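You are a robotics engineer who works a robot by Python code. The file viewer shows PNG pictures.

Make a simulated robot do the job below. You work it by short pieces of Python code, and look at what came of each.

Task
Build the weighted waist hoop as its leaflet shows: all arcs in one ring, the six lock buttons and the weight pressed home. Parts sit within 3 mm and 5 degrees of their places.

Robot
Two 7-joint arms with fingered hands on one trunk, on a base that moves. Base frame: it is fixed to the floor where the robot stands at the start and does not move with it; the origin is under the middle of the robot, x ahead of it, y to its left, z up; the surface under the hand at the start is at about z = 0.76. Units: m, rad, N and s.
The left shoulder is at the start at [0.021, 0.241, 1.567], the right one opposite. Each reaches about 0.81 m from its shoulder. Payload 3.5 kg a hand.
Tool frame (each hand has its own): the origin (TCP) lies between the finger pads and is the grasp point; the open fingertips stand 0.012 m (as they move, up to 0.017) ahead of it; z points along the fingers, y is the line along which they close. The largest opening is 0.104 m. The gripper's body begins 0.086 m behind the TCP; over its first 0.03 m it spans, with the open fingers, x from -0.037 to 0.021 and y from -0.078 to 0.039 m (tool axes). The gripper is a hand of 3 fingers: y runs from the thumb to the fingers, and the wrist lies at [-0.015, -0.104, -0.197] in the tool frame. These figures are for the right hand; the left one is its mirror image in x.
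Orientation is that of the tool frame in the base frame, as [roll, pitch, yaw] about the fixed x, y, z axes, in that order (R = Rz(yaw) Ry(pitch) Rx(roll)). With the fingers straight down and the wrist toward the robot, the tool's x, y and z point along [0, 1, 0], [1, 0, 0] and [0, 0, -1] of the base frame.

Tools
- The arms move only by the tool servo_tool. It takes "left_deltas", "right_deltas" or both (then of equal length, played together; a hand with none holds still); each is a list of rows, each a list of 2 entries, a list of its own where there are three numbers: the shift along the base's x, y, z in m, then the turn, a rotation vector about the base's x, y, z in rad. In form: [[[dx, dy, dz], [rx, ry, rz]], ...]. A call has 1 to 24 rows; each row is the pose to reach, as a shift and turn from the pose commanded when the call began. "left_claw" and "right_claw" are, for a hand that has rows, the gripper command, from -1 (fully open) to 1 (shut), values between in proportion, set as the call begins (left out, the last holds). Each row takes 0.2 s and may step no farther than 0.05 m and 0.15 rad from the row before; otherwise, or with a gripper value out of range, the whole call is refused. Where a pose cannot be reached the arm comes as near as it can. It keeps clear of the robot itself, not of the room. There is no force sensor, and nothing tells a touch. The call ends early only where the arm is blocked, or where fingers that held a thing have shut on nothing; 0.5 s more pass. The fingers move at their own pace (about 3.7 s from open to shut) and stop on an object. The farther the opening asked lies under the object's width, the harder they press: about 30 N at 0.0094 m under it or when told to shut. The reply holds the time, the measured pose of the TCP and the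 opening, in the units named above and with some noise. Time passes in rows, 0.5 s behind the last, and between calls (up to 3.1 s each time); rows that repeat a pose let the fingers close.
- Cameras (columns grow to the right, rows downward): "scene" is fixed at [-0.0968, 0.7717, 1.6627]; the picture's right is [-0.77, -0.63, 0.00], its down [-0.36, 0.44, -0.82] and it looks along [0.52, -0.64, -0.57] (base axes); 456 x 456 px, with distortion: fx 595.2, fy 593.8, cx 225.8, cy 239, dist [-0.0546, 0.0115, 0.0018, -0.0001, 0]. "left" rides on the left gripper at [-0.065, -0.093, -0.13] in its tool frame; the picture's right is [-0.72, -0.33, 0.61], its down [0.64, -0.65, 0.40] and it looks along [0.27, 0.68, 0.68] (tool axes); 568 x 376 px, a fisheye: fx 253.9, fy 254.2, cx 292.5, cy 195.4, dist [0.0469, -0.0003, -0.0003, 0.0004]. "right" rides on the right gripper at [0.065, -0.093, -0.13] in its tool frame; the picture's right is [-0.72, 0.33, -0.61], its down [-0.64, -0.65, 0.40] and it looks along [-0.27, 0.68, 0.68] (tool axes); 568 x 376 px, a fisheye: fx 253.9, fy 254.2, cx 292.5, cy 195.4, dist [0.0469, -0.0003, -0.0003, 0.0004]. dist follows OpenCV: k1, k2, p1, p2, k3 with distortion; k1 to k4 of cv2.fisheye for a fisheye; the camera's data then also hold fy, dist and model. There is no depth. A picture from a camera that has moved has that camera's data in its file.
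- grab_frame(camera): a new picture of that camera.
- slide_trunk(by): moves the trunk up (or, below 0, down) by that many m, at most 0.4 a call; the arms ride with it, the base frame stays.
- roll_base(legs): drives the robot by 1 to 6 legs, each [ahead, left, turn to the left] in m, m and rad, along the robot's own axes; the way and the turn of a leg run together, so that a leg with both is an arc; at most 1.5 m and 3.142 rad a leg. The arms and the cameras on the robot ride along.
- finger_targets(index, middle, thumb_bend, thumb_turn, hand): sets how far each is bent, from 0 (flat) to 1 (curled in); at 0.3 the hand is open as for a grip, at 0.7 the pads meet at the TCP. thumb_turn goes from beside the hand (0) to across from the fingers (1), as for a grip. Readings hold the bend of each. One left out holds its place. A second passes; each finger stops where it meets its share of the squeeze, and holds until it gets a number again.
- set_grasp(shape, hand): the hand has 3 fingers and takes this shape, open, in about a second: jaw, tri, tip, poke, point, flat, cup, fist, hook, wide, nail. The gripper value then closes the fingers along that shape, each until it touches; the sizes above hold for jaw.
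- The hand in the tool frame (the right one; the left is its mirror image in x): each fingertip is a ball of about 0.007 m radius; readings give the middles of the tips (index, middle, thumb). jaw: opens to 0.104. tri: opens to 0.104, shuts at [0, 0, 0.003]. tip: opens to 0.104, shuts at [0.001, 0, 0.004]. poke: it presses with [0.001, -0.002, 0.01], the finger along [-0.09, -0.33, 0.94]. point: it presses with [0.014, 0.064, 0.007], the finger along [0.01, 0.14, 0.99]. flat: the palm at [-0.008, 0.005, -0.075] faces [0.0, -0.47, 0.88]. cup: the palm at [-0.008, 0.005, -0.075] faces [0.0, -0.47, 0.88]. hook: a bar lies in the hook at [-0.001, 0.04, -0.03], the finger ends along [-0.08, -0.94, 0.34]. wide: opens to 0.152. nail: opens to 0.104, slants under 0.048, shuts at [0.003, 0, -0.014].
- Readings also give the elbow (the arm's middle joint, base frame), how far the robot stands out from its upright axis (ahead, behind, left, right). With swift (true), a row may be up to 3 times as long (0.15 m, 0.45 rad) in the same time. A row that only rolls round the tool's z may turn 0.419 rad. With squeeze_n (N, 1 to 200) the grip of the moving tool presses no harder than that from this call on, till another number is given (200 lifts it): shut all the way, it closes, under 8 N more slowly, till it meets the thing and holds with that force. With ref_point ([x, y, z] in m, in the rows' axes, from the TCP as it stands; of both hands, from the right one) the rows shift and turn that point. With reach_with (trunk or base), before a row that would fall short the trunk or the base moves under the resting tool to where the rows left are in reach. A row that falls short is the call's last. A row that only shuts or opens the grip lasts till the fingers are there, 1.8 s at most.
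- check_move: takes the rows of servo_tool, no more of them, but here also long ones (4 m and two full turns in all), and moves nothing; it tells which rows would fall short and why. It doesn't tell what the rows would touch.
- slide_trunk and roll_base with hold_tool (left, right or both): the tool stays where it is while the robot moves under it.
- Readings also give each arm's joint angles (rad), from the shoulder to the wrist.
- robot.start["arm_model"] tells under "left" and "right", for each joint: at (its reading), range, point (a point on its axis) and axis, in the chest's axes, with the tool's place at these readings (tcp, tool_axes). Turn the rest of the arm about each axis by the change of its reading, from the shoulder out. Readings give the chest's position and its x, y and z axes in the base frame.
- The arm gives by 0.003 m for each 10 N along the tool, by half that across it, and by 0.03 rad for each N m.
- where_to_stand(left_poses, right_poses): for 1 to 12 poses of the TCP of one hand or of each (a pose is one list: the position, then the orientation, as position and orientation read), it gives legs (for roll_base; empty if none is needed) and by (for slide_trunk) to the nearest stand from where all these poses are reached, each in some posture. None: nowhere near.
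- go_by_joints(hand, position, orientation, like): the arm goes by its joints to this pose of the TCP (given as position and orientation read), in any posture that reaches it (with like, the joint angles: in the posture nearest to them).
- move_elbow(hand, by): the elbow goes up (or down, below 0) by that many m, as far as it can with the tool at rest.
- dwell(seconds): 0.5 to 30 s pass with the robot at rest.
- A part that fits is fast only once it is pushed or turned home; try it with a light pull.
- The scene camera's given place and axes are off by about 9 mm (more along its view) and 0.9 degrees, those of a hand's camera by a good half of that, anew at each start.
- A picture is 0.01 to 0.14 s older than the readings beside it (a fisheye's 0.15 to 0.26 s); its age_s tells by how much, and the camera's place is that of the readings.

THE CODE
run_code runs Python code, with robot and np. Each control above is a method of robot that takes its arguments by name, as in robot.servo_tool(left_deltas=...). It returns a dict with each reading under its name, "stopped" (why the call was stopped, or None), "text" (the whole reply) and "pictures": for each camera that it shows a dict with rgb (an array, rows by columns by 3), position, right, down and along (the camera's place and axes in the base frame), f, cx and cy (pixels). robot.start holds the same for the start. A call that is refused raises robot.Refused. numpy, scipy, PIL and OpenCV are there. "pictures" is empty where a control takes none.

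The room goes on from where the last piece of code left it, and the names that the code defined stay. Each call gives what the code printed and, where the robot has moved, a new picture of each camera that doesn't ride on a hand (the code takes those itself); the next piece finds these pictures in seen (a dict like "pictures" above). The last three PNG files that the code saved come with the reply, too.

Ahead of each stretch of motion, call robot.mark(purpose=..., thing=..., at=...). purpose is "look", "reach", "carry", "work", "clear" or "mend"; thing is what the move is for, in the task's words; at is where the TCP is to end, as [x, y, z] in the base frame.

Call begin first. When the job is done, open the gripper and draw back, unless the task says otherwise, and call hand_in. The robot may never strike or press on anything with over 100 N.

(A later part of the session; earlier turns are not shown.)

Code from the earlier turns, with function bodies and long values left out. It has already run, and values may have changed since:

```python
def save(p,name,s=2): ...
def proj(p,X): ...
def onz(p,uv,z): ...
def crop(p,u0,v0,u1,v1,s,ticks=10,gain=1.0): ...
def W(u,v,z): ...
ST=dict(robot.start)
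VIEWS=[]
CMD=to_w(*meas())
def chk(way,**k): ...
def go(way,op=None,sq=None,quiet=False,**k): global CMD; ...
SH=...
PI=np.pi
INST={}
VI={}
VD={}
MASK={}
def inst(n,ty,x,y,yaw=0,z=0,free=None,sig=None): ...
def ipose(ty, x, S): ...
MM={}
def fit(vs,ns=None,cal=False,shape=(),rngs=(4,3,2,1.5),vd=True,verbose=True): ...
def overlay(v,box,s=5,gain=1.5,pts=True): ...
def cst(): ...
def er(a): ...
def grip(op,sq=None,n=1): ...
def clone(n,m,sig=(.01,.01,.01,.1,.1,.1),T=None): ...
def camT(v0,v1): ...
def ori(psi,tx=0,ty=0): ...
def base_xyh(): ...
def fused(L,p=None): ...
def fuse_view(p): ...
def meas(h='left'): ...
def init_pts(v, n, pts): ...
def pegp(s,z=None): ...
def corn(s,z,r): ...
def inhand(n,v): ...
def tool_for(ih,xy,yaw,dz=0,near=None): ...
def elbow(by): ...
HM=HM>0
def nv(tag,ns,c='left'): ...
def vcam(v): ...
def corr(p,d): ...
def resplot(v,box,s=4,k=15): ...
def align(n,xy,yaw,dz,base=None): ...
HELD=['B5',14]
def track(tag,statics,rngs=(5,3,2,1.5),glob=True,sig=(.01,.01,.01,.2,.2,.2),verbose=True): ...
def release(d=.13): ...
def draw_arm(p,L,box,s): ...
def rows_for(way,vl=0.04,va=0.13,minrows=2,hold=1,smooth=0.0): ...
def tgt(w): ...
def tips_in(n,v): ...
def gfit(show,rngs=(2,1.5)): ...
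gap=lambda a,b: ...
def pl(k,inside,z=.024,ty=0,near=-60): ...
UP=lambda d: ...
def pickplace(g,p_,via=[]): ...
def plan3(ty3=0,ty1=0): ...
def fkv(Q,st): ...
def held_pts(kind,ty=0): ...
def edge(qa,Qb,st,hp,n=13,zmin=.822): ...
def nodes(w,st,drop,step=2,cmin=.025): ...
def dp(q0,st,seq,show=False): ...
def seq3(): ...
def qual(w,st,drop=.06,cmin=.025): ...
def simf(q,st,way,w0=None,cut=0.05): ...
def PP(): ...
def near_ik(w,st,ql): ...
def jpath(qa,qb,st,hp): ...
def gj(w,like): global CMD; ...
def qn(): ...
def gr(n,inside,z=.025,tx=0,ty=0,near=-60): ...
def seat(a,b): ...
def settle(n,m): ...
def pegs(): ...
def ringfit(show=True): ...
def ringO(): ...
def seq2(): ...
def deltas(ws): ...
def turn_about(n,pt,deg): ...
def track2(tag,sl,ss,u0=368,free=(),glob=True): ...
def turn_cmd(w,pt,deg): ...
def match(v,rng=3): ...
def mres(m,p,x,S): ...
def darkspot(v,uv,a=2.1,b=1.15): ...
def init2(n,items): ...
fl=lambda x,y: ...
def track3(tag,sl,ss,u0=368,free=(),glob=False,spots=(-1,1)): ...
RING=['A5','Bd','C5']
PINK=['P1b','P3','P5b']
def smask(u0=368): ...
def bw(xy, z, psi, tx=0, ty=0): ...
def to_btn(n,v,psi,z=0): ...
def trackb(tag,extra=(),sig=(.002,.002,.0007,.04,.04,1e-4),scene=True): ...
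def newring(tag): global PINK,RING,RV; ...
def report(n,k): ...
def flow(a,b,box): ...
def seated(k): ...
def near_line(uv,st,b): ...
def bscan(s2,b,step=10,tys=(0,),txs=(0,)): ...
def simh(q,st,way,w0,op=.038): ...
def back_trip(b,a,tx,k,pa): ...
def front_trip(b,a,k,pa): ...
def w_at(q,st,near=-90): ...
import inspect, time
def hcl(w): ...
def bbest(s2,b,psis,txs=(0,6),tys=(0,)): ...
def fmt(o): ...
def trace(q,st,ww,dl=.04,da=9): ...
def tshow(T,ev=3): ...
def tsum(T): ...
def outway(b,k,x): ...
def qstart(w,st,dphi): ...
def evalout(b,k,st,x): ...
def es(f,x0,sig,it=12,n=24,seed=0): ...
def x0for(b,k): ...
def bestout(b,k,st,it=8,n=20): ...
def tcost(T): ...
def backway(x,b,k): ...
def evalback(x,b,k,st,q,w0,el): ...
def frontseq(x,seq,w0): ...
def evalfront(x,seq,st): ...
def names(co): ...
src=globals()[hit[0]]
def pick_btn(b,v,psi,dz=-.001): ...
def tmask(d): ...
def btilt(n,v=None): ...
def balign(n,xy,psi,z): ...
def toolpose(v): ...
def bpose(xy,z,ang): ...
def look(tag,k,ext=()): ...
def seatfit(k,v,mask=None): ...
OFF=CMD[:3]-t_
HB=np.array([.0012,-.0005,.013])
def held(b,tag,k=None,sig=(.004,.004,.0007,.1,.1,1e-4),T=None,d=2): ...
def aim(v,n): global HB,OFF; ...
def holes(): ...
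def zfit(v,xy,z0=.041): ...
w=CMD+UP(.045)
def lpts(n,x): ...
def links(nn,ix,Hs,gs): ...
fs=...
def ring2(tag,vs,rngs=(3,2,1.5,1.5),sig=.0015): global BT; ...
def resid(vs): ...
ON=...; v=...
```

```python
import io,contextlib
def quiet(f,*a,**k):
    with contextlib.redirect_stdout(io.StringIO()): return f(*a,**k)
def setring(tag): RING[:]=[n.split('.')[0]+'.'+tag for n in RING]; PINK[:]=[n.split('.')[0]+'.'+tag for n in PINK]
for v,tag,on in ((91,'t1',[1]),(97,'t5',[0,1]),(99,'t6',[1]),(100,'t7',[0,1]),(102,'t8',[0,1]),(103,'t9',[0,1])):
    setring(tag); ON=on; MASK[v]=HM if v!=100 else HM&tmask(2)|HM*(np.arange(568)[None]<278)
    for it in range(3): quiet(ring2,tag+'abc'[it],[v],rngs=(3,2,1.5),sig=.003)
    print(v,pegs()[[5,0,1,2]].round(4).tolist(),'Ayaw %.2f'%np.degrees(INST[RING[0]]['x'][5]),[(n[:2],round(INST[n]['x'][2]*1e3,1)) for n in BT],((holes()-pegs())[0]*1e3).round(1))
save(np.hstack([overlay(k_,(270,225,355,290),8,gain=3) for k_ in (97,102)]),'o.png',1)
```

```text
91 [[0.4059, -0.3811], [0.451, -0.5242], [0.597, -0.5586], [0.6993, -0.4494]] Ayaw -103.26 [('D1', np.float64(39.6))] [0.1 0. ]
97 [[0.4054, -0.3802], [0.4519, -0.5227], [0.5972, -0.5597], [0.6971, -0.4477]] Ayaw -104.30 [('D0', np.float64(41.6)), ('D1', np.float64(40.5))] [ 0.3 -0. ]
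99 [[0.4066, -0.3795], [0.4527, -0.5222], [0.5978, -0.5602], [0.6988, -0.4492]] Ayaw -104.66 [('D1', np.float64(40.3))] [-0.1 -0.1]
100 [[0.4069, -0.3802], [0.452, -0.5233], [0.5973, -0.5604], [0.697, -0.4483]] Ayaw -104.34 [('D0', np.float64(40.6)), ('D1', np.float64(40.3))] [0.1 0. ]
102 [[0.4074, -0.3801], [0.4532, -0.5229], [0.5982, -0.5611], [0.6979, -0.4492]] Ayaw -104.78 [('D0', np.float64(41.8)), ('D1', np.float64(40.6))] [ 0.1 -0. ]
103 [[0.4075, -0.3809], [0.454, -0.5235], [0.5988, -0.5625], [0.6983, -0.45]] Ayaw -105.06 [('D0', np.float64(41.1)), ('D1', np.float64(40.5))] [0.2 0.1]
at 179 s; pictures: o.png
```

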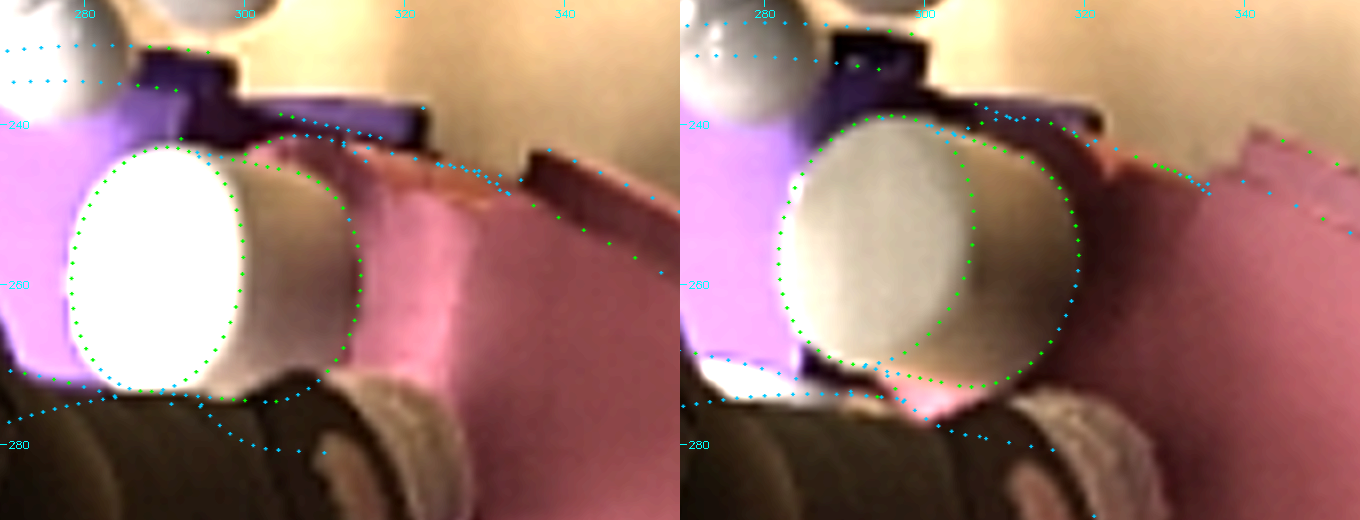

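```python
ON=[0,1]; setring('t9c'); quiet(ring2,'l',[102,103]); Pg=pegs()
def f3(x):
    a,ui,ai,uo,ao,pa=x; xy=INST['b3']['x'][:2]
    wi=[(*W(min(ui,.57),-.12,.855),ai,0,0),bw(xy,.028,a)]; wo=[bw(xy,0,a),bw(xy,.03,a),(*W(min(uo,.57),-.12,.85),ao,0,0),bw(Pg[5],.07,pa),bw(Pg[5],.035,pa)]
    T=trace(qn(),cst(),[CMD]+wi+wo,.04,9); return tcost(T),T,wi,wo
c,x3=es(lambda x:f3(x)[0],[-160,.56,-108,.56,-108,-80],[15,.01,10,.01,10,10],it=8,n=16); c,T,wi,wo=f3(x3); print(x3.round(2),tsum(T)); chk(wi,smooth=1)
assert T['ch'].min()>.03 and T['mg'].min()>.15
robot.mark(purpose='reach',thing='lock button',at=[float(a) for a in wo[0][:3]])
go(wi,smooth=1)
def hoverb(b,others=()):
    v=nv(b+'hover',[b]+list(others)); old=INST[b]['x'].copy(); fit([v],ns=[b]+list(others),rngs=(5,4,3,2,1.5),verbose=False); print(((INST[b]['x']-old)[:2]*1e3).round(1),(VD[v]*1e3).round(1),'inhand',(inhand(b,v)[0]*1e3).round(1),'act-cmd',((toolpose(v)[0]-CMD[:3])*1e3).round(1)); save(overlay(v,(240,190,400,320),5),'o.png',1); return v
v=hoverb('b3')
```

```text
[-162.49    0.57 -110.7     0.56 -112.57  -99.03] cost 8.4 arm 65 hand 60 mg 0.25 dq 0.27 q5 0.37
22 every row is in reach
left fingertips at the last pose, as now bent (base frame): [[0.424, 0.195, 0.798], [0.429, 0.178, 0.798], [0.476, 0.205, 0.799]]
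stopped None t 183.8 pos [0.4507, 0.1967, 0.8023] rpy [3.139, -0.005, -1.266] w 0.0388
 q [-0.105, 1.264, -2.063, 1.89, -1.728, -0.684, 1.56] E [0.7086, 0.0741, 1.1832] chest [0.1996, -0.0256, 1.2986] hd -80.1
 err mm [-1.7 -0.6  0.3] deg [-0.29  0.06 -0.08] rows 22
view 104 b3hover left
[-0.3  0.3] [ 0.1  0.1  0.1 -0.   0.1 -0. ] inhand [ 1.  -2.5 40.5] act-cmd [-1.8 -1.2 -0.1]
at 184 s; pictures: scene, o.png
```

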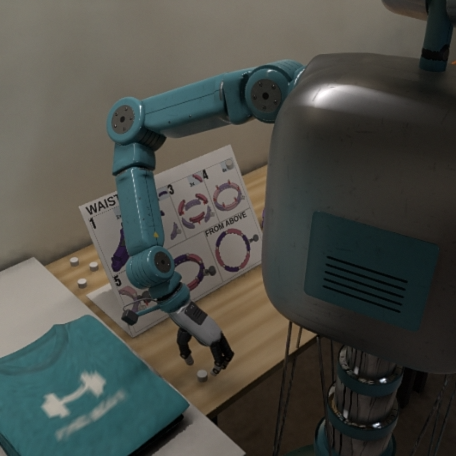

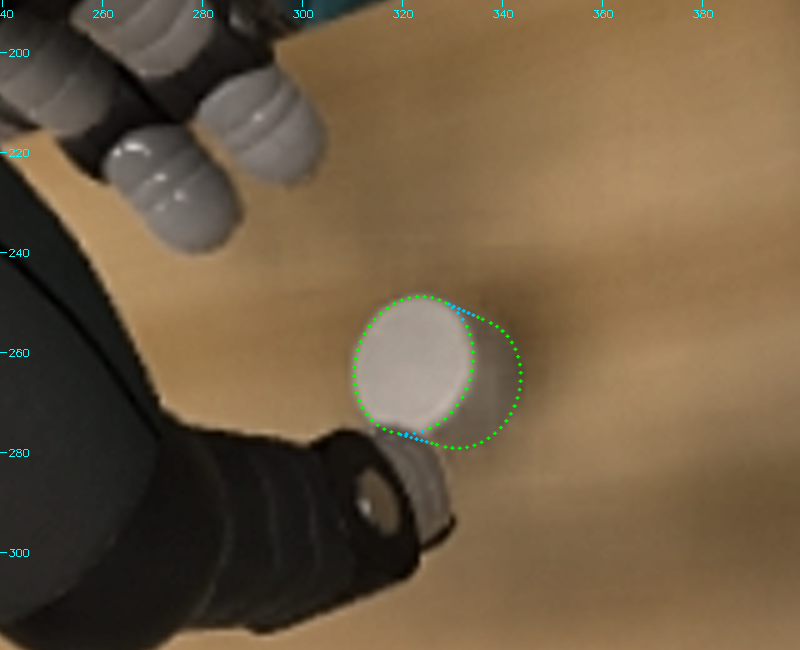

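```python
def pick_btn(b,v):
    global OFF,HB
    OFF=CMD[:3]-toolpose(v)[0]; HB=np.array([.0012,-.0005,.013]); w=bpose(INST[b]['x'][:2],0,list(CMD[3:])); m=w+UP(.016)
    go([m,w] if CMD[2]>m[2]+.004 else [w],vl=.014,hold=0,smooth=.5,quiet=True); grip(0,20)
    return held(b,b+'grip')
n,v=pick_btn('b3',104)
```

```text
err mm [-1.2 -1.   0.2] deg [-0.4   0.17 -0.02] rows 4
stopped None t 186.5 pos [0.4528, 0.1971, 0.7735] rpy [3.139, -0.005, -1.266] w 0.0167
 q [-0.098, 1.197, -2.053, 1.785, -1.752, -0.682, 1.637] E [0.7028, 0.0762, 1.1652] chest [0.1996, -0.0257, 1.2986] hd -80.1
 tips [[-0.0058, 0.0142, 0.0038], [0.0106, 0.0137, 0.0035], [0.0007, -0.0145, 0.0022]] [0.66, 0.65, 0.63, 1.0]
view 105 b3grip left
 inhand [ 1.6  0.9 13.6] axis [ 1.  -3.4] z 0.3  [[-0.0058, 0.0142, 0.0038], [0.0106, 0.0137, 0.0035], [0.0007, -0.0145, 0.0022]]
at 187 s; pictures: scene, o.png
```

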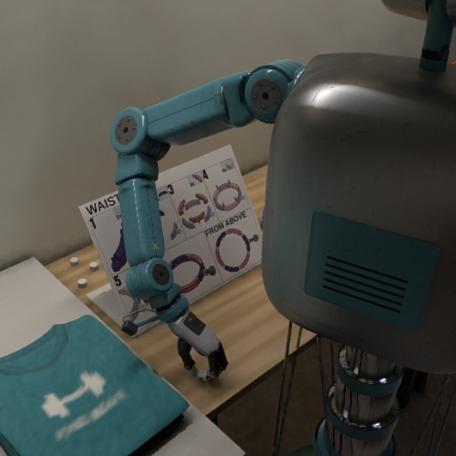

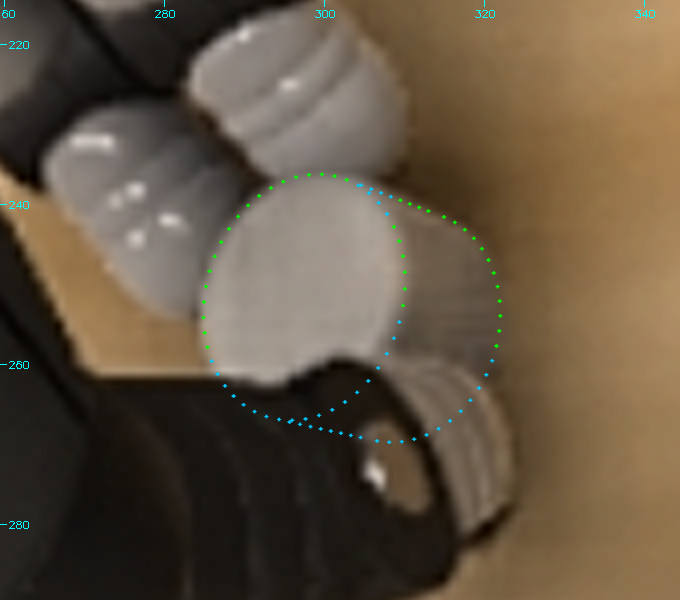

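```python
xy=INST['b3']['x'][:2]
def fakeview(w):
    R=ori(*w[3:]); p=dict(VIEWS[105]); t0_,R0=toolpose(105); dR=R@R0.T; q=dict(vcam(105))
    q['position']=w[:3]+dR@(q['position']-t0_)
    for k_ in ('right','down','along'): q[k_]=dR@q[k_]
    return q
def seen_frac(w):
    q=fakeview(w); O,a0=ringfit(False); out=[]
    for i in range(6):
        X=np.array([np.r_[O+.15*er(a0+60*i+d),.8] for d in np.linspace(-30,30,13)]); uv=proj(q,X); ok=(uv[:,0]>3)&(uv[:,0]<564)&(uv[:,1]>3)&(uv[:,1]<372)
        out.append(int(np.sum([o and not HM[int(b),int(a)] for o,(a,b) in zip(ok,uv)])))
    return out
for pa in (-100,-80,-60,-45,-30,-15):
    way=[CMD+UP(.03),(*W(.56,-.12,.85),-105,0,0),bw(Pg[5],.062,pa)]; T=trace(qn(),cst(),[CMD]+way+[bw(Pg[5],.035,pa)]); print(pa,tsum(T),T['Q'][-1].round(2),seen_frac(way[-1]))
```

```text
-100 cost 5.0 arm 68 hand 66 mg 0.24 dq 0.23 q5 0.48 [ 0.77  0.74 -1.51  1.82  0.18 -0.89  1.16] [0, 9, 2, 0, 7, 9]
-80 cost 5.0 arm 62 hand 66 mg 0.24 dq 0.23 q5 0.48 [ 0.69  0.65 -1.44  1.83  0.07 -1.18  1.44] [1, 0, 6, 0, 7, 13]
-60 cost 5.1 arm 58 hand 66 mg 0.24 dq 0.23 q5 0.48 [ 0.65  0.54 -1.37  1.78  0.03 -1.45  1.67] [11, 0, 4, 9, 9, 13]
-45 cost 5.2 arm 58 hand 66 mg 0.24 dq 0.23 q5 0.48 [ 0.63  0.44 -1.32  1.71  0.03 -1.63  1.83] [13, 5, 2, 13, 13, 13]
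-30 cost 6.7 arm 56 hand 66 mg 0.16 dq 0.23 q5 0.48 [ 0.61  0.34 -1.26  1.61  0.04 -1.77  1.98] [13, 11, 0, 7, 13, 13]
-15 cost 9.1 arm 56 hand 66 mg 0.04 dq 0.23 q5 0.48 [ 0.61  0.25 -1.18  1.5   0.06 -1.89  2.14] [13, 13, 5, 0, 7, 13]
at 187 s; pictures: none, as the robot has not moved
```

```python
aim(105,HELD[0]); ang=[-42,2,0]; wv=bpose(Pg[5],.062,ang)
way=[CMD+UP(.03),(*W(.56,-.12,.85),-103,0,0),wv+UP(.014)+np.r_[.02,.035,0,-10,0,0],wv]
T=trace(qn(),cst(),[CMD]+way); print(tsum(T)); chk(way,smooth=.7); assert T['ch'].min()>.03 and T['mg'].min()>.15
robot.mark(purpose='carry',thing='lock button',at=[float(a) for a in bpose(Pg[5],.04,ang)[:3]])
go(way,smooth=.7,hold=2)
def over(tag,k,d=2):
    v=nv(tag,[]); ring2(tag,[v],rngs=(4,3,2,1.5),sig=.0015); print(pegs().round(4).tolist()); save(overlay(v,(100,0,568,376),2.4),'o2.png',1)
    n=HELD[0].split('_')[0]+'_%d'%v; clone(HELD[0],n,sig=(.003,.003,.0005,.06,.06,1e-4),T=camT(HELD[1],v)); keep=VI[v]; VI[v]=[n]; MASK[v]=tmask(d); HELD[:]=[n,v]
    fit([v],ns=[n],rngs=(4,3,2,1.5),vd=False,verbose=False); a,Rb=inhand(n,v)
    print(' inhand',(a*1e3).round(1),'axis',np.degrees(Rb[:2,2]).round(1),'z %.1f'%(INST[n]['x'][2]*1e3),'btn-peg',((INST[n]['x'][:2]-pegs()[k])*1e3).round(1),ST['left_fingertips'])
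    VI[v]=keep+[n]; save(overlay(v,(260,215,350,290),8,gain=1.8),'o.png',1); VI[v]=keep; MASK[v]=HM; return n,v
n,v=over('m',5)
```

```text
cost 5.4 arm 59 hand 66 mg 0.23 dq 0.22 q5 0.50
22 every row is in reach
left fingertips at the last pose, as now bent (base frame): [[0.412, -0.396, 0.833], [0.424, -0.384, 0.832], [0.396, -0.373, 0.835]]
stopped None t 191.3 pos [0.4063, -0.3829, 0.8345] rpy [-3.11, -0.004, 0.838] w 0.0141
 q [0.684, 0.457, -1.312, 1.782, 0.126, -1.723, 1.861] E [0.5757, -0.1533, 1.0702] chest [0.2003, -0.0283, 1.2973] hd -80.1
 err mm [-0.1 -2.7 -1. ] deg [-0.01 -0.27  0.1 ] rows 23
view 106 m left
O [ 0.5538 -0.4157] a -103.11 radial [-2.6  2.7 -1.1 -0.6  0.5  1.2] tang [ 0.5  0.4 -0.6  0.4  0.2 -0.8] gaps [149.9 149.8 150.4]
   off in frame of A [0.  0.  7.4 9.8 9.6 7.4]
 buttons z [('D0', np.float64(40.6), np.float64(0.3), array([-0.4, -0.3])), ('D1', np.float64(40.4), np.float64(0.3), array([-0.8, -0.5]))] VD [array([ 0.2,  0.3,  0.4, -0.5,  0.1,  0. ])]
[[0.4534, -0.5236], [0.5985, -0.5617], [0.6986, -0.4501], [0.6556, -0.3064], [0.5098, -0.2717], [0.4067, -0.3806]]
 inhand [ 1.8  0.2 13.5] axis [ 1.8 -1.9] z 60.0 btn-peg [ 1.5 -2. ] [[-0.0059, 0.0132, 0.0029], [0.0124, 0.0139, 0.0034], [-0.0004, -0.014, 0.0032]]
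at 191 s; pictures: scene, o2.png, o.png
```

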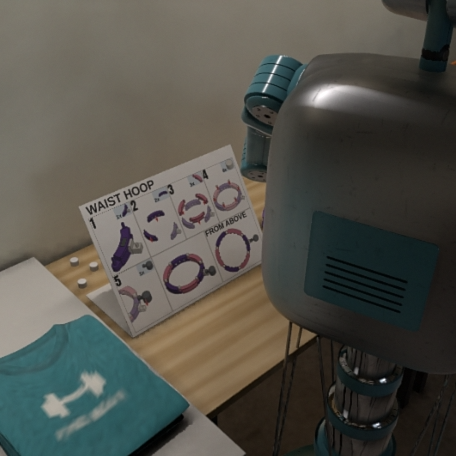

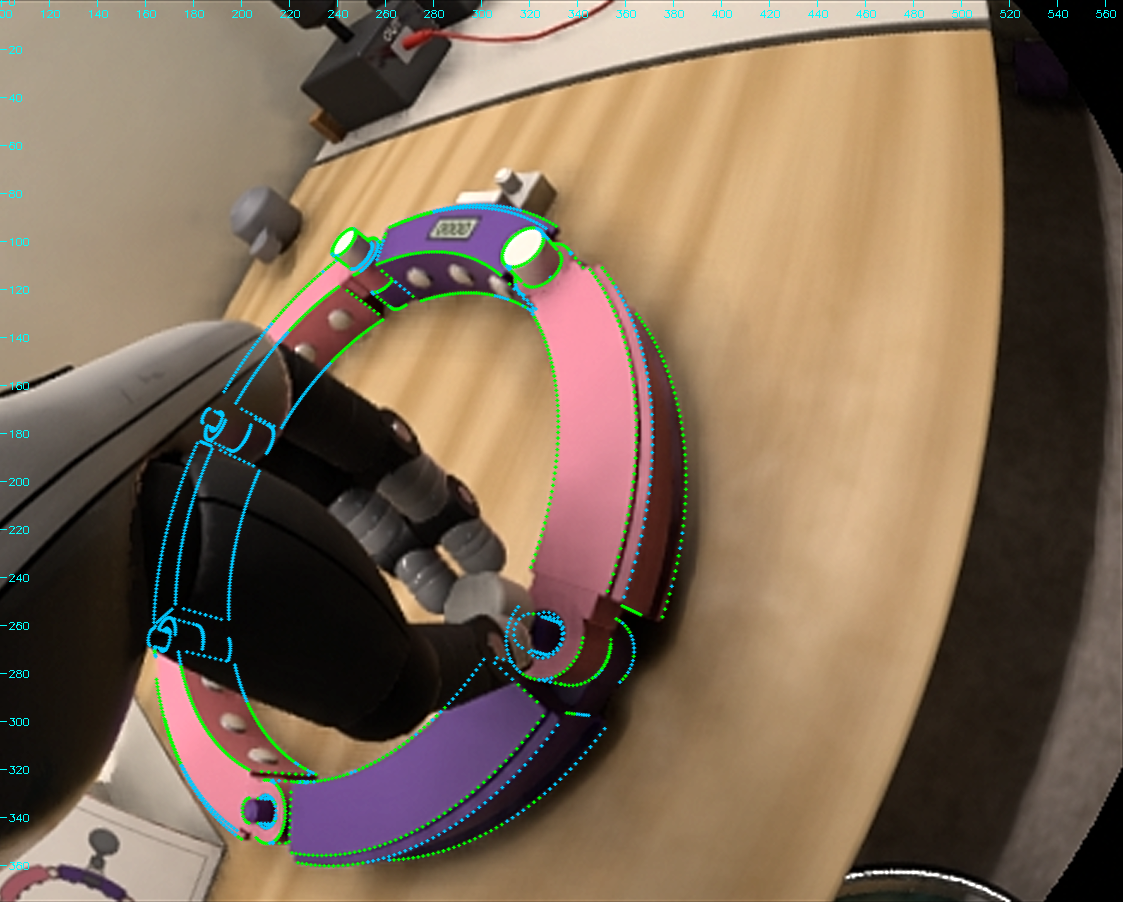

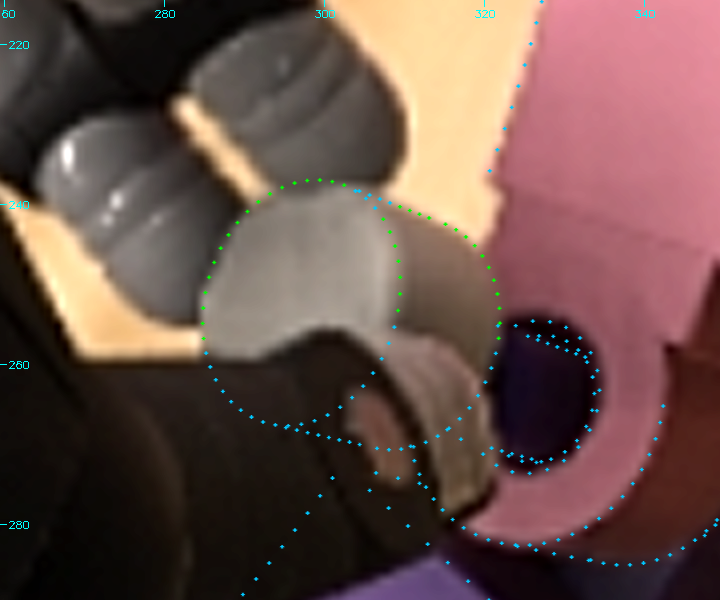

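```python
from scipy.optimize import least_squares
from scipy.linalg import null_space
def slide(P,k,d,mass=(1.3,1,1,1,1,1),lift=0.,n=2):
    P=P.copy()
    if np.linalg.norm(d)<1e-7: return P
    for _ in range(n):
        C=np.zeros((8,12)); G=[]; wt=[]
        for i in range(6):
            j=(i+1)%6; e=P[j]-P[i]; C[i,2*j:2*j+2]=e; C[i,2*i:2*i+2]=-e
            for s_ in np.linspace(.05,.95,7):
                h=.134*4*s_*(1-s_); M=s_*np.eye(2)+h*np.array([[0,1],[-1,0]]); g=np.zeros((2,12)); g[:,2*j:2*j+2]=M; g[:,2*i:2*i+2]=np.eye(2)-M; G.append(g)
                far=s_ if i==k else 1-s_ if j==k else None
                wt.append(mass[i]*(1 if far is None else (1-lift)+lift*3.5*(far>.9)))
        C[6:,2*k:2*k+2]=np.eye(2); G=np.array(G); wt=np.array(wt); v0=np.linalg.lstsq(C,np.r_[np.zeros(6),np.array(d)/n],rcond=None)[0]; N=null_space(C); z=np.zeros(N.shape[1]); GN=G@N; g0=G@v0
        for it in range(40):
            w_=wt/(np.linalg.norm(g0+GN@z,axis=1)+.01*np.linalg.norm(d)/n); z=-np.linalg.solve(np.einsum('n,nij,nik->jk',w_,GN,GN),np.einsum('n,nij,ni->j',w_,GN,g0))
        P+=(v0+N@z).reshape(6,2)
    return P
def offA(P):
    d=P[1]-P[0]; aA=np.degrees(np.arctan2(d[1],d[0]))-90; OA=(P[0]+P[1])/2-.15*np.cos(PI/6)*er(aA); return np.array([OA+.15*er(aA-30+60*i)-P[i] for i in range(6)])
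def easeplan(P,ks,lam=.15,lift=.5):
    def f(x):
        Q=P
        for k,d in zip(ks,x.reshape(-1,2)): Q=slide(Q,k,d*1e-3,lift=lift)
        return np.r_[offA(Q)[2:].ravel()*1e3,x*lam*np.repeat(1+np.arange(len(ks)),2)]
    r=min([least_squares(f,np.random.default_rng(s).normal(size=2*len(ks))*2,diff_step=1e-2,max_nfev=25) for s in range(3)],key=lambda r:r.cost)
    print(ks,r.x.reshape(-1,2).round(1).tolist(),'left',np.linalg.norm(r.fun[:8].reshape(4,2),axis=1).round(1)); return r.x.reshape(-1,2)*1e-3
quiet(ring2,'m2',[102,103,106]); ringfit(); P=pegs(); print((offA(P)*1e3).round(1).tolist())
for lift in (0,1):
  for ks in ([5],[5,4,3,2],[5,2,3,4]): d=easeplan(P,ks,lift=lift)
print(np.linalg.norm(offA(slide(P,5,d[0])),axis=1)*1e3)
```

```text
O [ 0.554  -0.4157] a -103.08 radial [-2.6  2.9 -1.6 -0.4  0.4  1.1] tang [ 0.6  0.4 -0.7  0.5  0.1 -0.8] gaps [149.8 149.6 150.5]
   off in frame of A [ 0.   0.   7.9 10.   9.5  7.3]
[[-0.0, 0.0], [0.0, -0.0], [5.9, -5.2], [9.0, -4.4], [9.5, -0.7], [7.1, 1.6]]
[5] [[0.1, -5.1]] left [2.1 2.2 0.7 0.5]
[5, 4, 3, 2] [[0.6, -4.2], [-0.6, 0.0], [0.1, -1.0], [0.8, 0.1]] left [0.3 0.1 0.2 0.5]
[5, 2, 3, 4] [[0.7, -3.2], [1.6, 0.3], [0.1, -0.5], [-0.0, 0.0]] left [0.3 0.1 0.2 0.5]
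[5] [[0.1, -5.2]] left [2.1 2.2 0.7 0.5]
[5, 4, 3, 2] [[0.6, -4.3], [-0.6, 0.0], [0.1, -1.0], [0.8, 0.1]] left [0.3 0.1 0.2 0.5]
[5, 2, 3, 4] [[0.7, -3.2], [1.7, 0.4], [0.1, -0.5], [-0.0, 0.0]] left [0.3 0.1 0.2 0.5]
[0.0126 0.0126 4.0135 3.6673 2.6256 1.7163]
at 191 s; pictures: none, as the robot has not moved
```

```python
def press(k,tag,z=.0315):
    xy=pegs()[k]; print('corr',((bpose(xy,.053,ang)-CMD)[:3]*1e3).round(1))
    robot.mark(purpose='work',thing='lock button',at=[float(a) for a in bpose(xy,.04,ang)[:3]])
    go([bpose(xy,.053,ang),bpose(xy,z,ang)],vl=.004,va=.04,hold=1,quiet=True)
    v=nv(tag,[]); ring2(tag,[v],sig=.001); t,R=toolpose(v); print(' act-cmd',((t-CMD[:3]+OFF)*1e3).round(1),'lug in hand',(R.T@(np.r_[pegs()[k],SH['ZT']+.04]-t)*1e3).round(1),'peg moved',((pegs()[k]-xy)*1e3).round(1),ST['left_fingertips'])
    save(seatfit(k,v,tmask(2)),'o.png',1); return v
aim(106,HELD[0]); HB=np.array([.0018,.0002,.0135]); ang=[-42,2,1]; print(OFF); vp=press(5,'n')
```

```text
[-0.      0.0024  0.0013]
corr [-1.5  1.8 -7.1]
 err mm [-2.4 -2.   6.8] deg [-0.14  0.08  0.12] rows 11
view 107 n left
O [ 0.5537 -0.4152] a -103.18 radial [-2.5  2.6 -1.1 -0.7  0.4  1.3] tang [ 0.6  0.5 -0.7  0.3  0.2 -0.9] gaps [149.7 149.7 150.7]
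   off in frame of A [0.  0.  7.  9.2 9.  7.1]
 buttons z [('D0', np.float64(40.5), np.float64(0.2), array([-0.8, -0.3])), ('D1', np.float64(40.2), np.float64(0.2), array([-0.5, -0.3]))] VD [array([ 0.2, -0.3,  0.6,  0.4, -0.3, -0. ])]
 act-cmd [-2.  -0.1  7.5] lug in hand [ 3.5  0.7 12.5] peg moved [-0.5  0.8] [[-0.0059, 0.0118, 0.0031], [0.0122, 0.0134, 0.0026], [0.0001, -0.0143, 0.0032]]
n 40 mad px 0.205
  D5.108 [ 0.4063 -0.3802  0.0402] [0. 0. 0.] sd [0.51 0.13 0.6 ] [0.01 0.01 0.01]
at 194 s; pictures: scene, o.png
```

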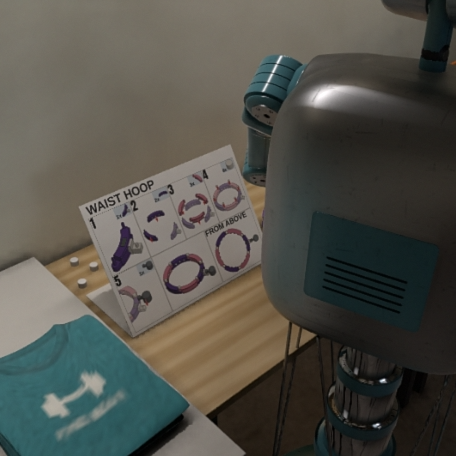

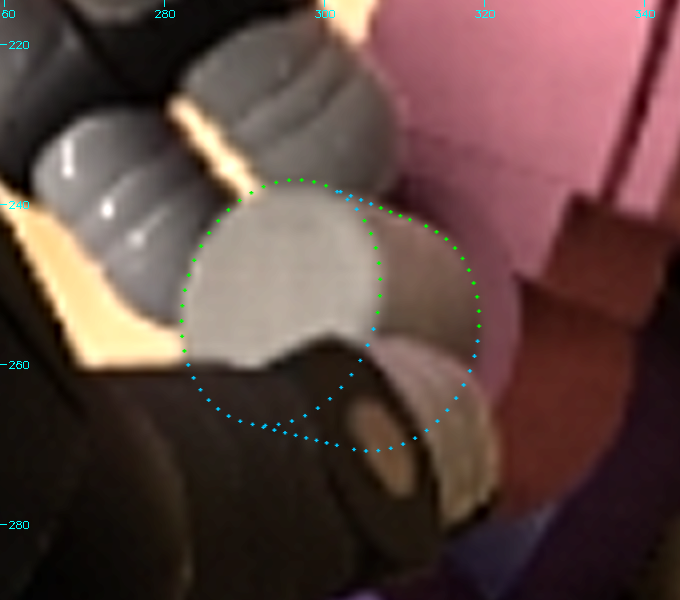

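```python
def pull(vp,tag,boxes=((322,236,350,275),(304,238,322,254))):
    dz=(toolpose(vp)[0]-CMD[:3]+OFF)[2]; go([CMD+UP(dz+.0055)],vl=.005,hold=1,quiet=True)
    vq=nv(tag,RING+PINK); VD[vq]=VD[vp].copy(); save(np.hstack([crop(VIEWS[k_],260,215,360,300,6,gain=2.3) for k_ in (vp,vq)]),'o.png',1)
    for box in boxes:
        c=np.array([(box[0]+box[2])/2,(box[1]+box[3])/2]); X=onz(vcam(vp),*c,SH['ZT']+.038) if len(inspect.signature(onz).parameters)==4 else onz(vcam(vp),c,SH['ZT']+.038)
        print(box,flow(vp,vq,box),'if at rest',(proj(vcam(vq),np.array(X).reshape(1,3))[0]-c).round(1))
    return vq
vq=pull(vp,'b3pull')
```

```text
err mm [-2.1 -2.   0.1] deg [0.13 0.16 0.  ] rows 6
view 108 b3pull left
(322, 236, 350, 275) [ 2.5 -1.1] if at rest [4.8 1.5]
(304, 238, 322, 254) [ 1.8 -1.2] if at rest [5.1 1.8]
at 195 s; pictures: scene, o.png
```

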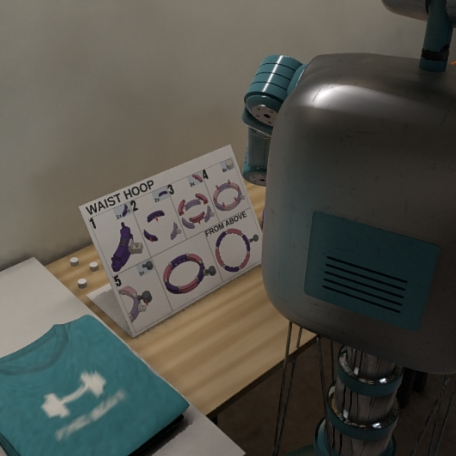

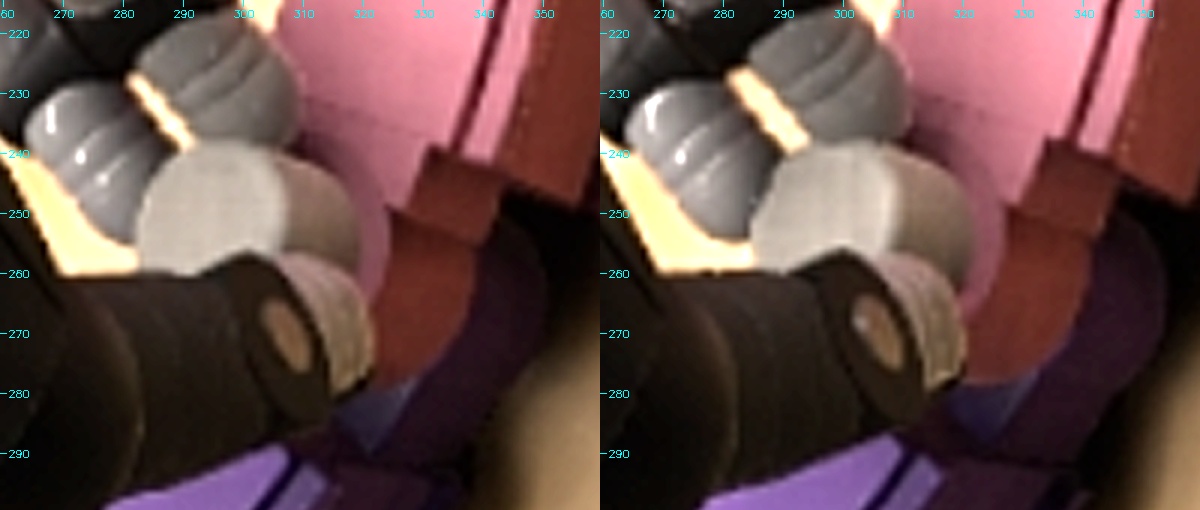

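```python
def nowpeg(vq,k):
    n=HELD[0].split('_')[0]+'_%d'%vq; clone(HELD[0],n,sig=(.003,.003,.0005,.03,.03,1e-4),T=camT(HELD[1],vq)); VI[vq]=[n]; MASK[vq]=tmask(2)
    fit([vq],ns=[n],rngs=(3,2,1.5),vd=False,verbose=False); print(' lifted z %.1f'%(INST[n]['x'][2]*1e3),'shift',((INST[n]['x'][:2]-pegs()[k])*1e3).round(1)); return INST[n]['x'][:3].copy()
xb=nowpeg(vq,5); d=easeplan(pegs(),[5,4,3,2])[0]; d=d*(1+.0005/np.linalg.norm(d)); dd=pegs()[5]+d-xb[:2]; print(dd*1e3)
go([CMD+np.r_[dd,-(xb[2]-.0412),0,0,0],CMD+np.r_[dd,-(xb[2]-.0402),0,0,0]],vl=.003,hold=1,quiet=True)
v=nv('o',[]); ring2('o',[v],rngs=(6,4,3,2,1.5),sig=.003); print(pegs().round(4).tolist()); save(overlay(v,(100,0,568,376),2.4),'o2.png',1)
```

```text
lifted z 45.4 shift [-1.5 -1.3]
[5, 4, 3, 2] [[0.7, -3.9], [-0.4, 0.0], [0.1, -0.7], [0.6, 0.1]] left [0.3 0.1 0.2 0.7]
[ 2.2739 -3.1277]
 err mm [-0.8 -1.9  1.2] deg [0.14 0.05 0.05] rows 6
view 109 o left
O [ 0.5551 -0.416 ] a -103.15 radial [-1.9  2.1 -1.8 -0.4  0.6 -0.7] tang [ 0.1 -0.1 -0.5  0.8 -0.2 -0.2] gaps [149.8 149.2 149. ]
   off in frame of A [0.  0.  6.5 8.1 7.1 4.5]
 buttons z [('D0', np.float64(40.2), np.float64(0.3), array([-0.5, -0.5])), ('D1', np.float64(40.2), np.float64(0.2), array([-0.5, -0.5]))] VD [array([ 0.1,  0.1, -0.1,  0.3, -0.3, -0.2])]
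[[0.4539, -0.5242], [0.5992, -0.5616], [0.6994, -0.4502], [0.6568, -0.3063], [0.5117, -0.2718], [0.4098, -0.3819]]
at 196 s; pictures: scene, o2.png
```

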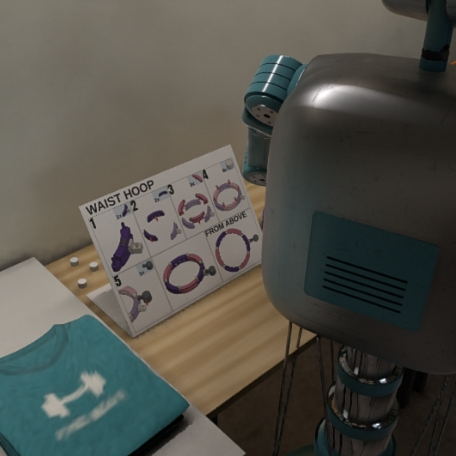

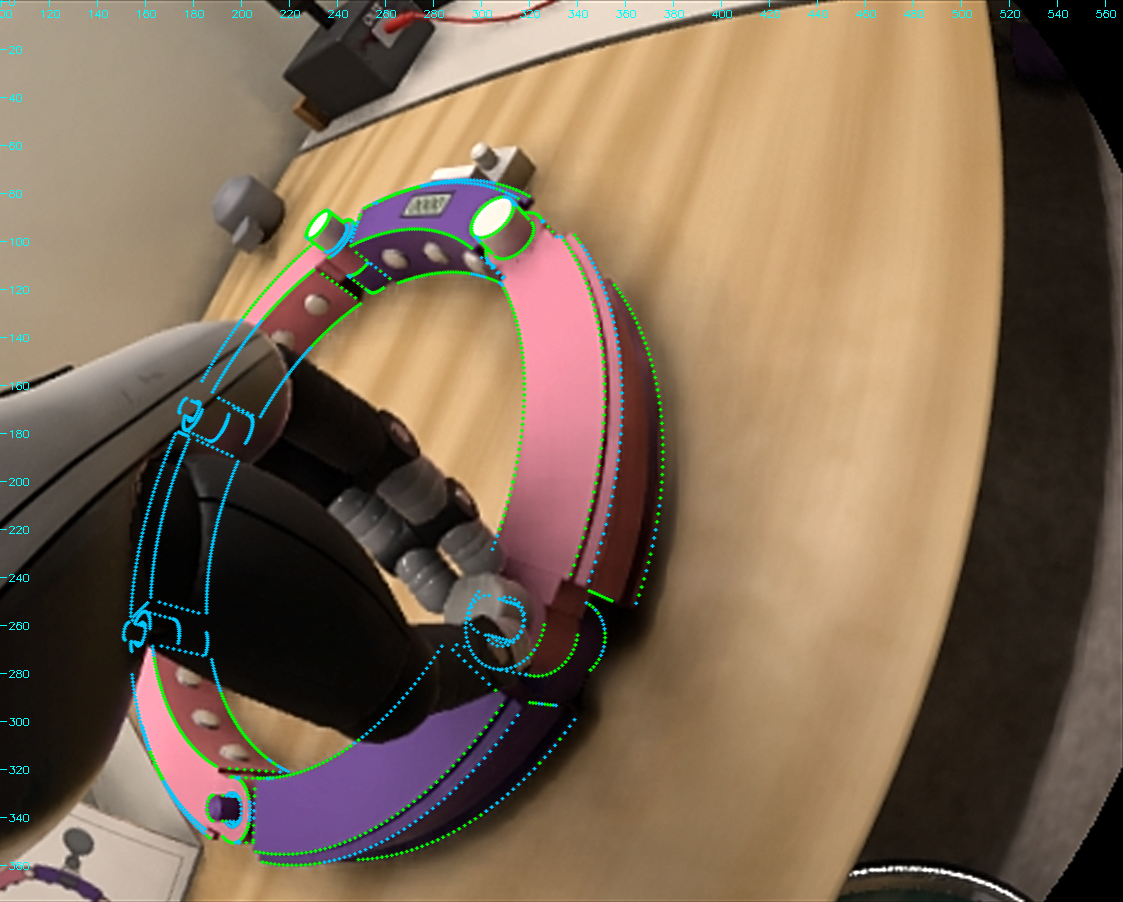

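```python
t,R=toolpose(109); print('act-cmd',((t-CMD[:3]+OFF)*1e3).round(1),'lug in hand',(R.T@(np.r_[pegs()[5],SH['ZT']+.04]-t)*1e3).round(1),ST['left_fingertips'],[toolpose(k_)[0].round(4) for k_ in (106,107,108,109)])
print(flow(108,109,(322,236,350,275)),flow(107,109,(322,236,350,275)))
d=easeplan(pegs(),[5,4,3,2]); d=easeplan(pegs(),[5])
```

```text
act-cmd [-1.4  0.8  2.2] lug in hand [ 3.9  1.  15. ] [[-0.0047, 0.0131, 0.0031], [0.0109, 0.0128, 0.0026], [0.0002, -0.0144, 0.003]] [array([ 0.4074, -0.3842,  0.8351]), array([ 0.4039, -0.3825,  0.814 ]), array([ 0.404 , -0.3825,  0.8205]), array([ 0.4067, -0.3847,  0.8166])]
[-0.3  3. ] [2.3 1.9]
[5, 4, 3, 2] [[-0.0, -3.5], [-0.7, -0.2], [0.1, -0.9], [0.7, 0.0]] left [0.3 0.4 0.5 1.1]
[5] [[-0.7, -4.2]] left [2.  1.9 0.9 1.2]
at 196 s; pictures: none, as the robot has not moved
```

```python
go([CMD+np.r_[-.0008,-.0038,.0003,0,0,0]],vl=.003,hold=1,quiet=True)
v=nv('p',[]); ring2('p',[v],rngs=(6,4,3,2,1.5),sig=.003); print(pegs().round(4).tolist(),toolpose(v)[0]); save(overlay(v,(100,0,568,376),2.4),'o2.png',1); d=easeplan(pegs(),[4,3,2])
```

```text
err mm [-0.  -1.3  1.2] deg [ 0.1 -0.   0.1] rows 5
view 110 p left
O [ 0.5549 -0.4172] a -102.75 radial [-0.3  1.1 -1.8  0.2  0.6 -1.6] tang [ 0.2 -0.3 -0.2  0.7 -0.4  0.1] gaps [149.7 149.4 149.1]
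   off in frame of A [0.  0.  3.4 3.3 2.4 0.9]
 buttons z [('D0', np.float64(40.3), np.float64(0.3), array([-0.5, -0.6])), ('D1', np.float64(40.3), np.float64(0.2), array([-0.5, -0.5]))] VD [array([ 0.2,  0.4,  0.3, -0.6,  0.2,  0.3])]
[[0.4534, -0.5273], [0.5994, -0.5616], [0.6994, -0.4502], [0.6564, -0.3065], [0.5107, -0.2733], [0.4101, -0.3846]] [ 0.407  -0.3876  0.8165]
[4, 3, 2] [[0.2, -0.5], [0.5, -1.1], [0.9, 0.3]] left [0.4 0.4 0.4 0.9]
at 198 s; pictures: scene, o2.png
```

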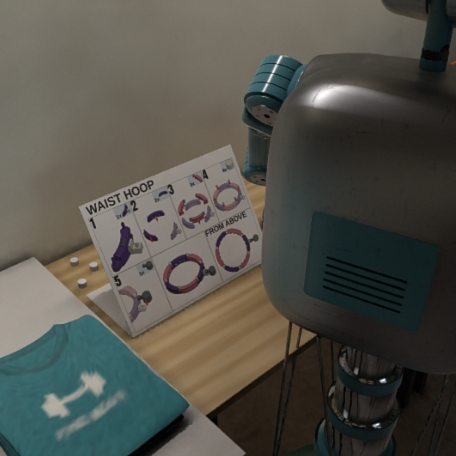

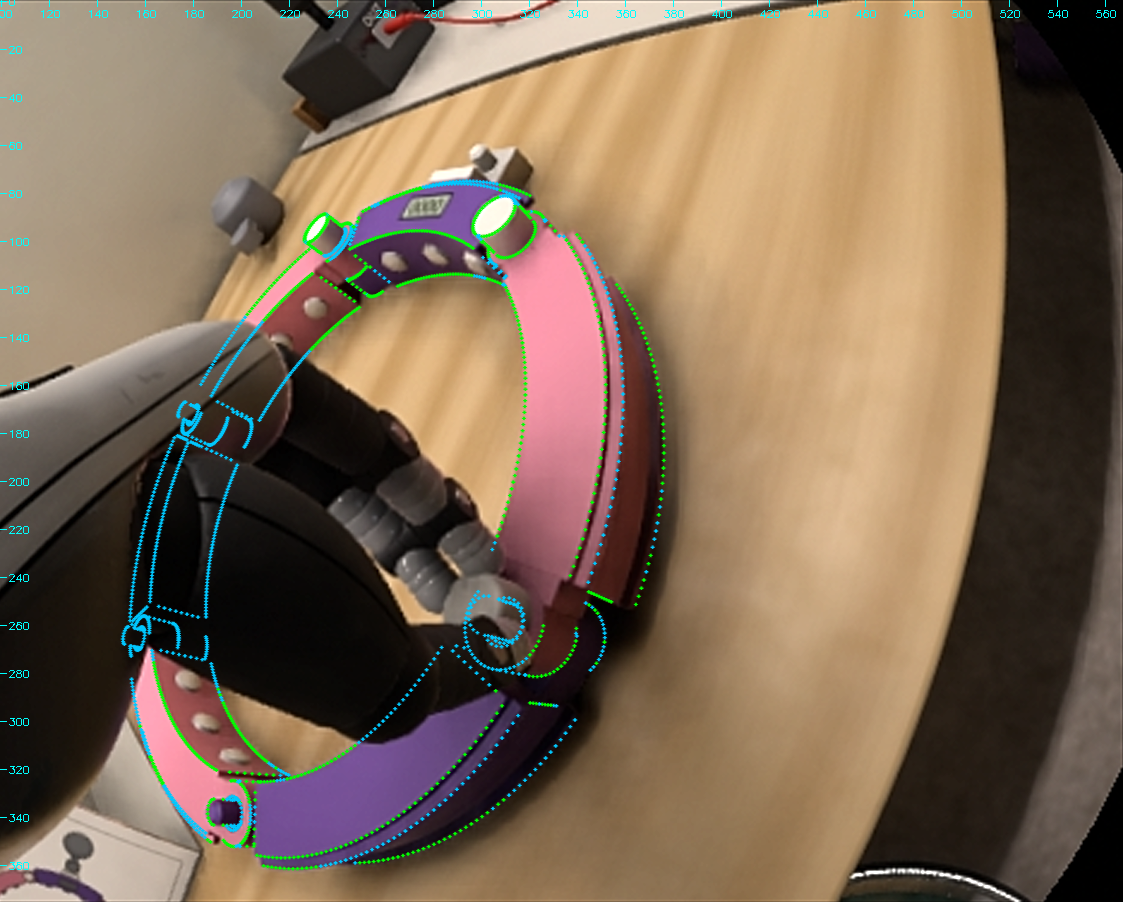

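```python
def release(k,tag,dz=-.0012):
    robot.mark(purpose='clear',thing='lock button',at=[float(a) for a in (CMD+UP(.035))[:3]])
    go([CMD+UP(dz)],op=.038,hold=3,quiet=True); print(ST['left_width'])
    if k not in ON: ON.append(k)
    v=nv(tag,[]); ring2(tag,[v],sig=.002); print(pegs().round(4).tolist()); save(overlay(v,(100,0,568,376),2.4),'o2.png',1); return v
v=release(5,'q'); Pg=pegs()
```

```text
err mm [-1.6 -2.4  0.4] deg [0.09 0.14 0.03] rows 5
0.0389
view 111 q left
O [ 0.5542 -0.418 ] a -102.67 radial [-0.5  0.9 -1.5  0.3  0.5 -1.3] tang [ 0.1 -0.2 -0.3  0.5 -0.2  0.2] gaps [149.7 149.8 149. ]
   off in frame of A [0.  0.  3.2 3.1 2.6 1.2]
 buttons z [('D0', np.float64(40.3), np.float64(0.3), array([-1. , -0.2])), ('D1', np.float64(40.4), np.float64(0.2), array([-0.5, -0.3])), ('D5', np.float64(40.0), np.float64(0.3), array([ 1.5, -0. ]))] VD [array([ 0.1,  0.4,  0.4, -0.3, -0.2,  0.1])]
[[0.4529, -0.528], [0.5989, -0.5621], [0.699, -0.4508], [0.6557, -0.3072], [0.5096, -0.2742], [0.4091, -0.3856]]
at 200 s; pictures: scene, o2.png
```

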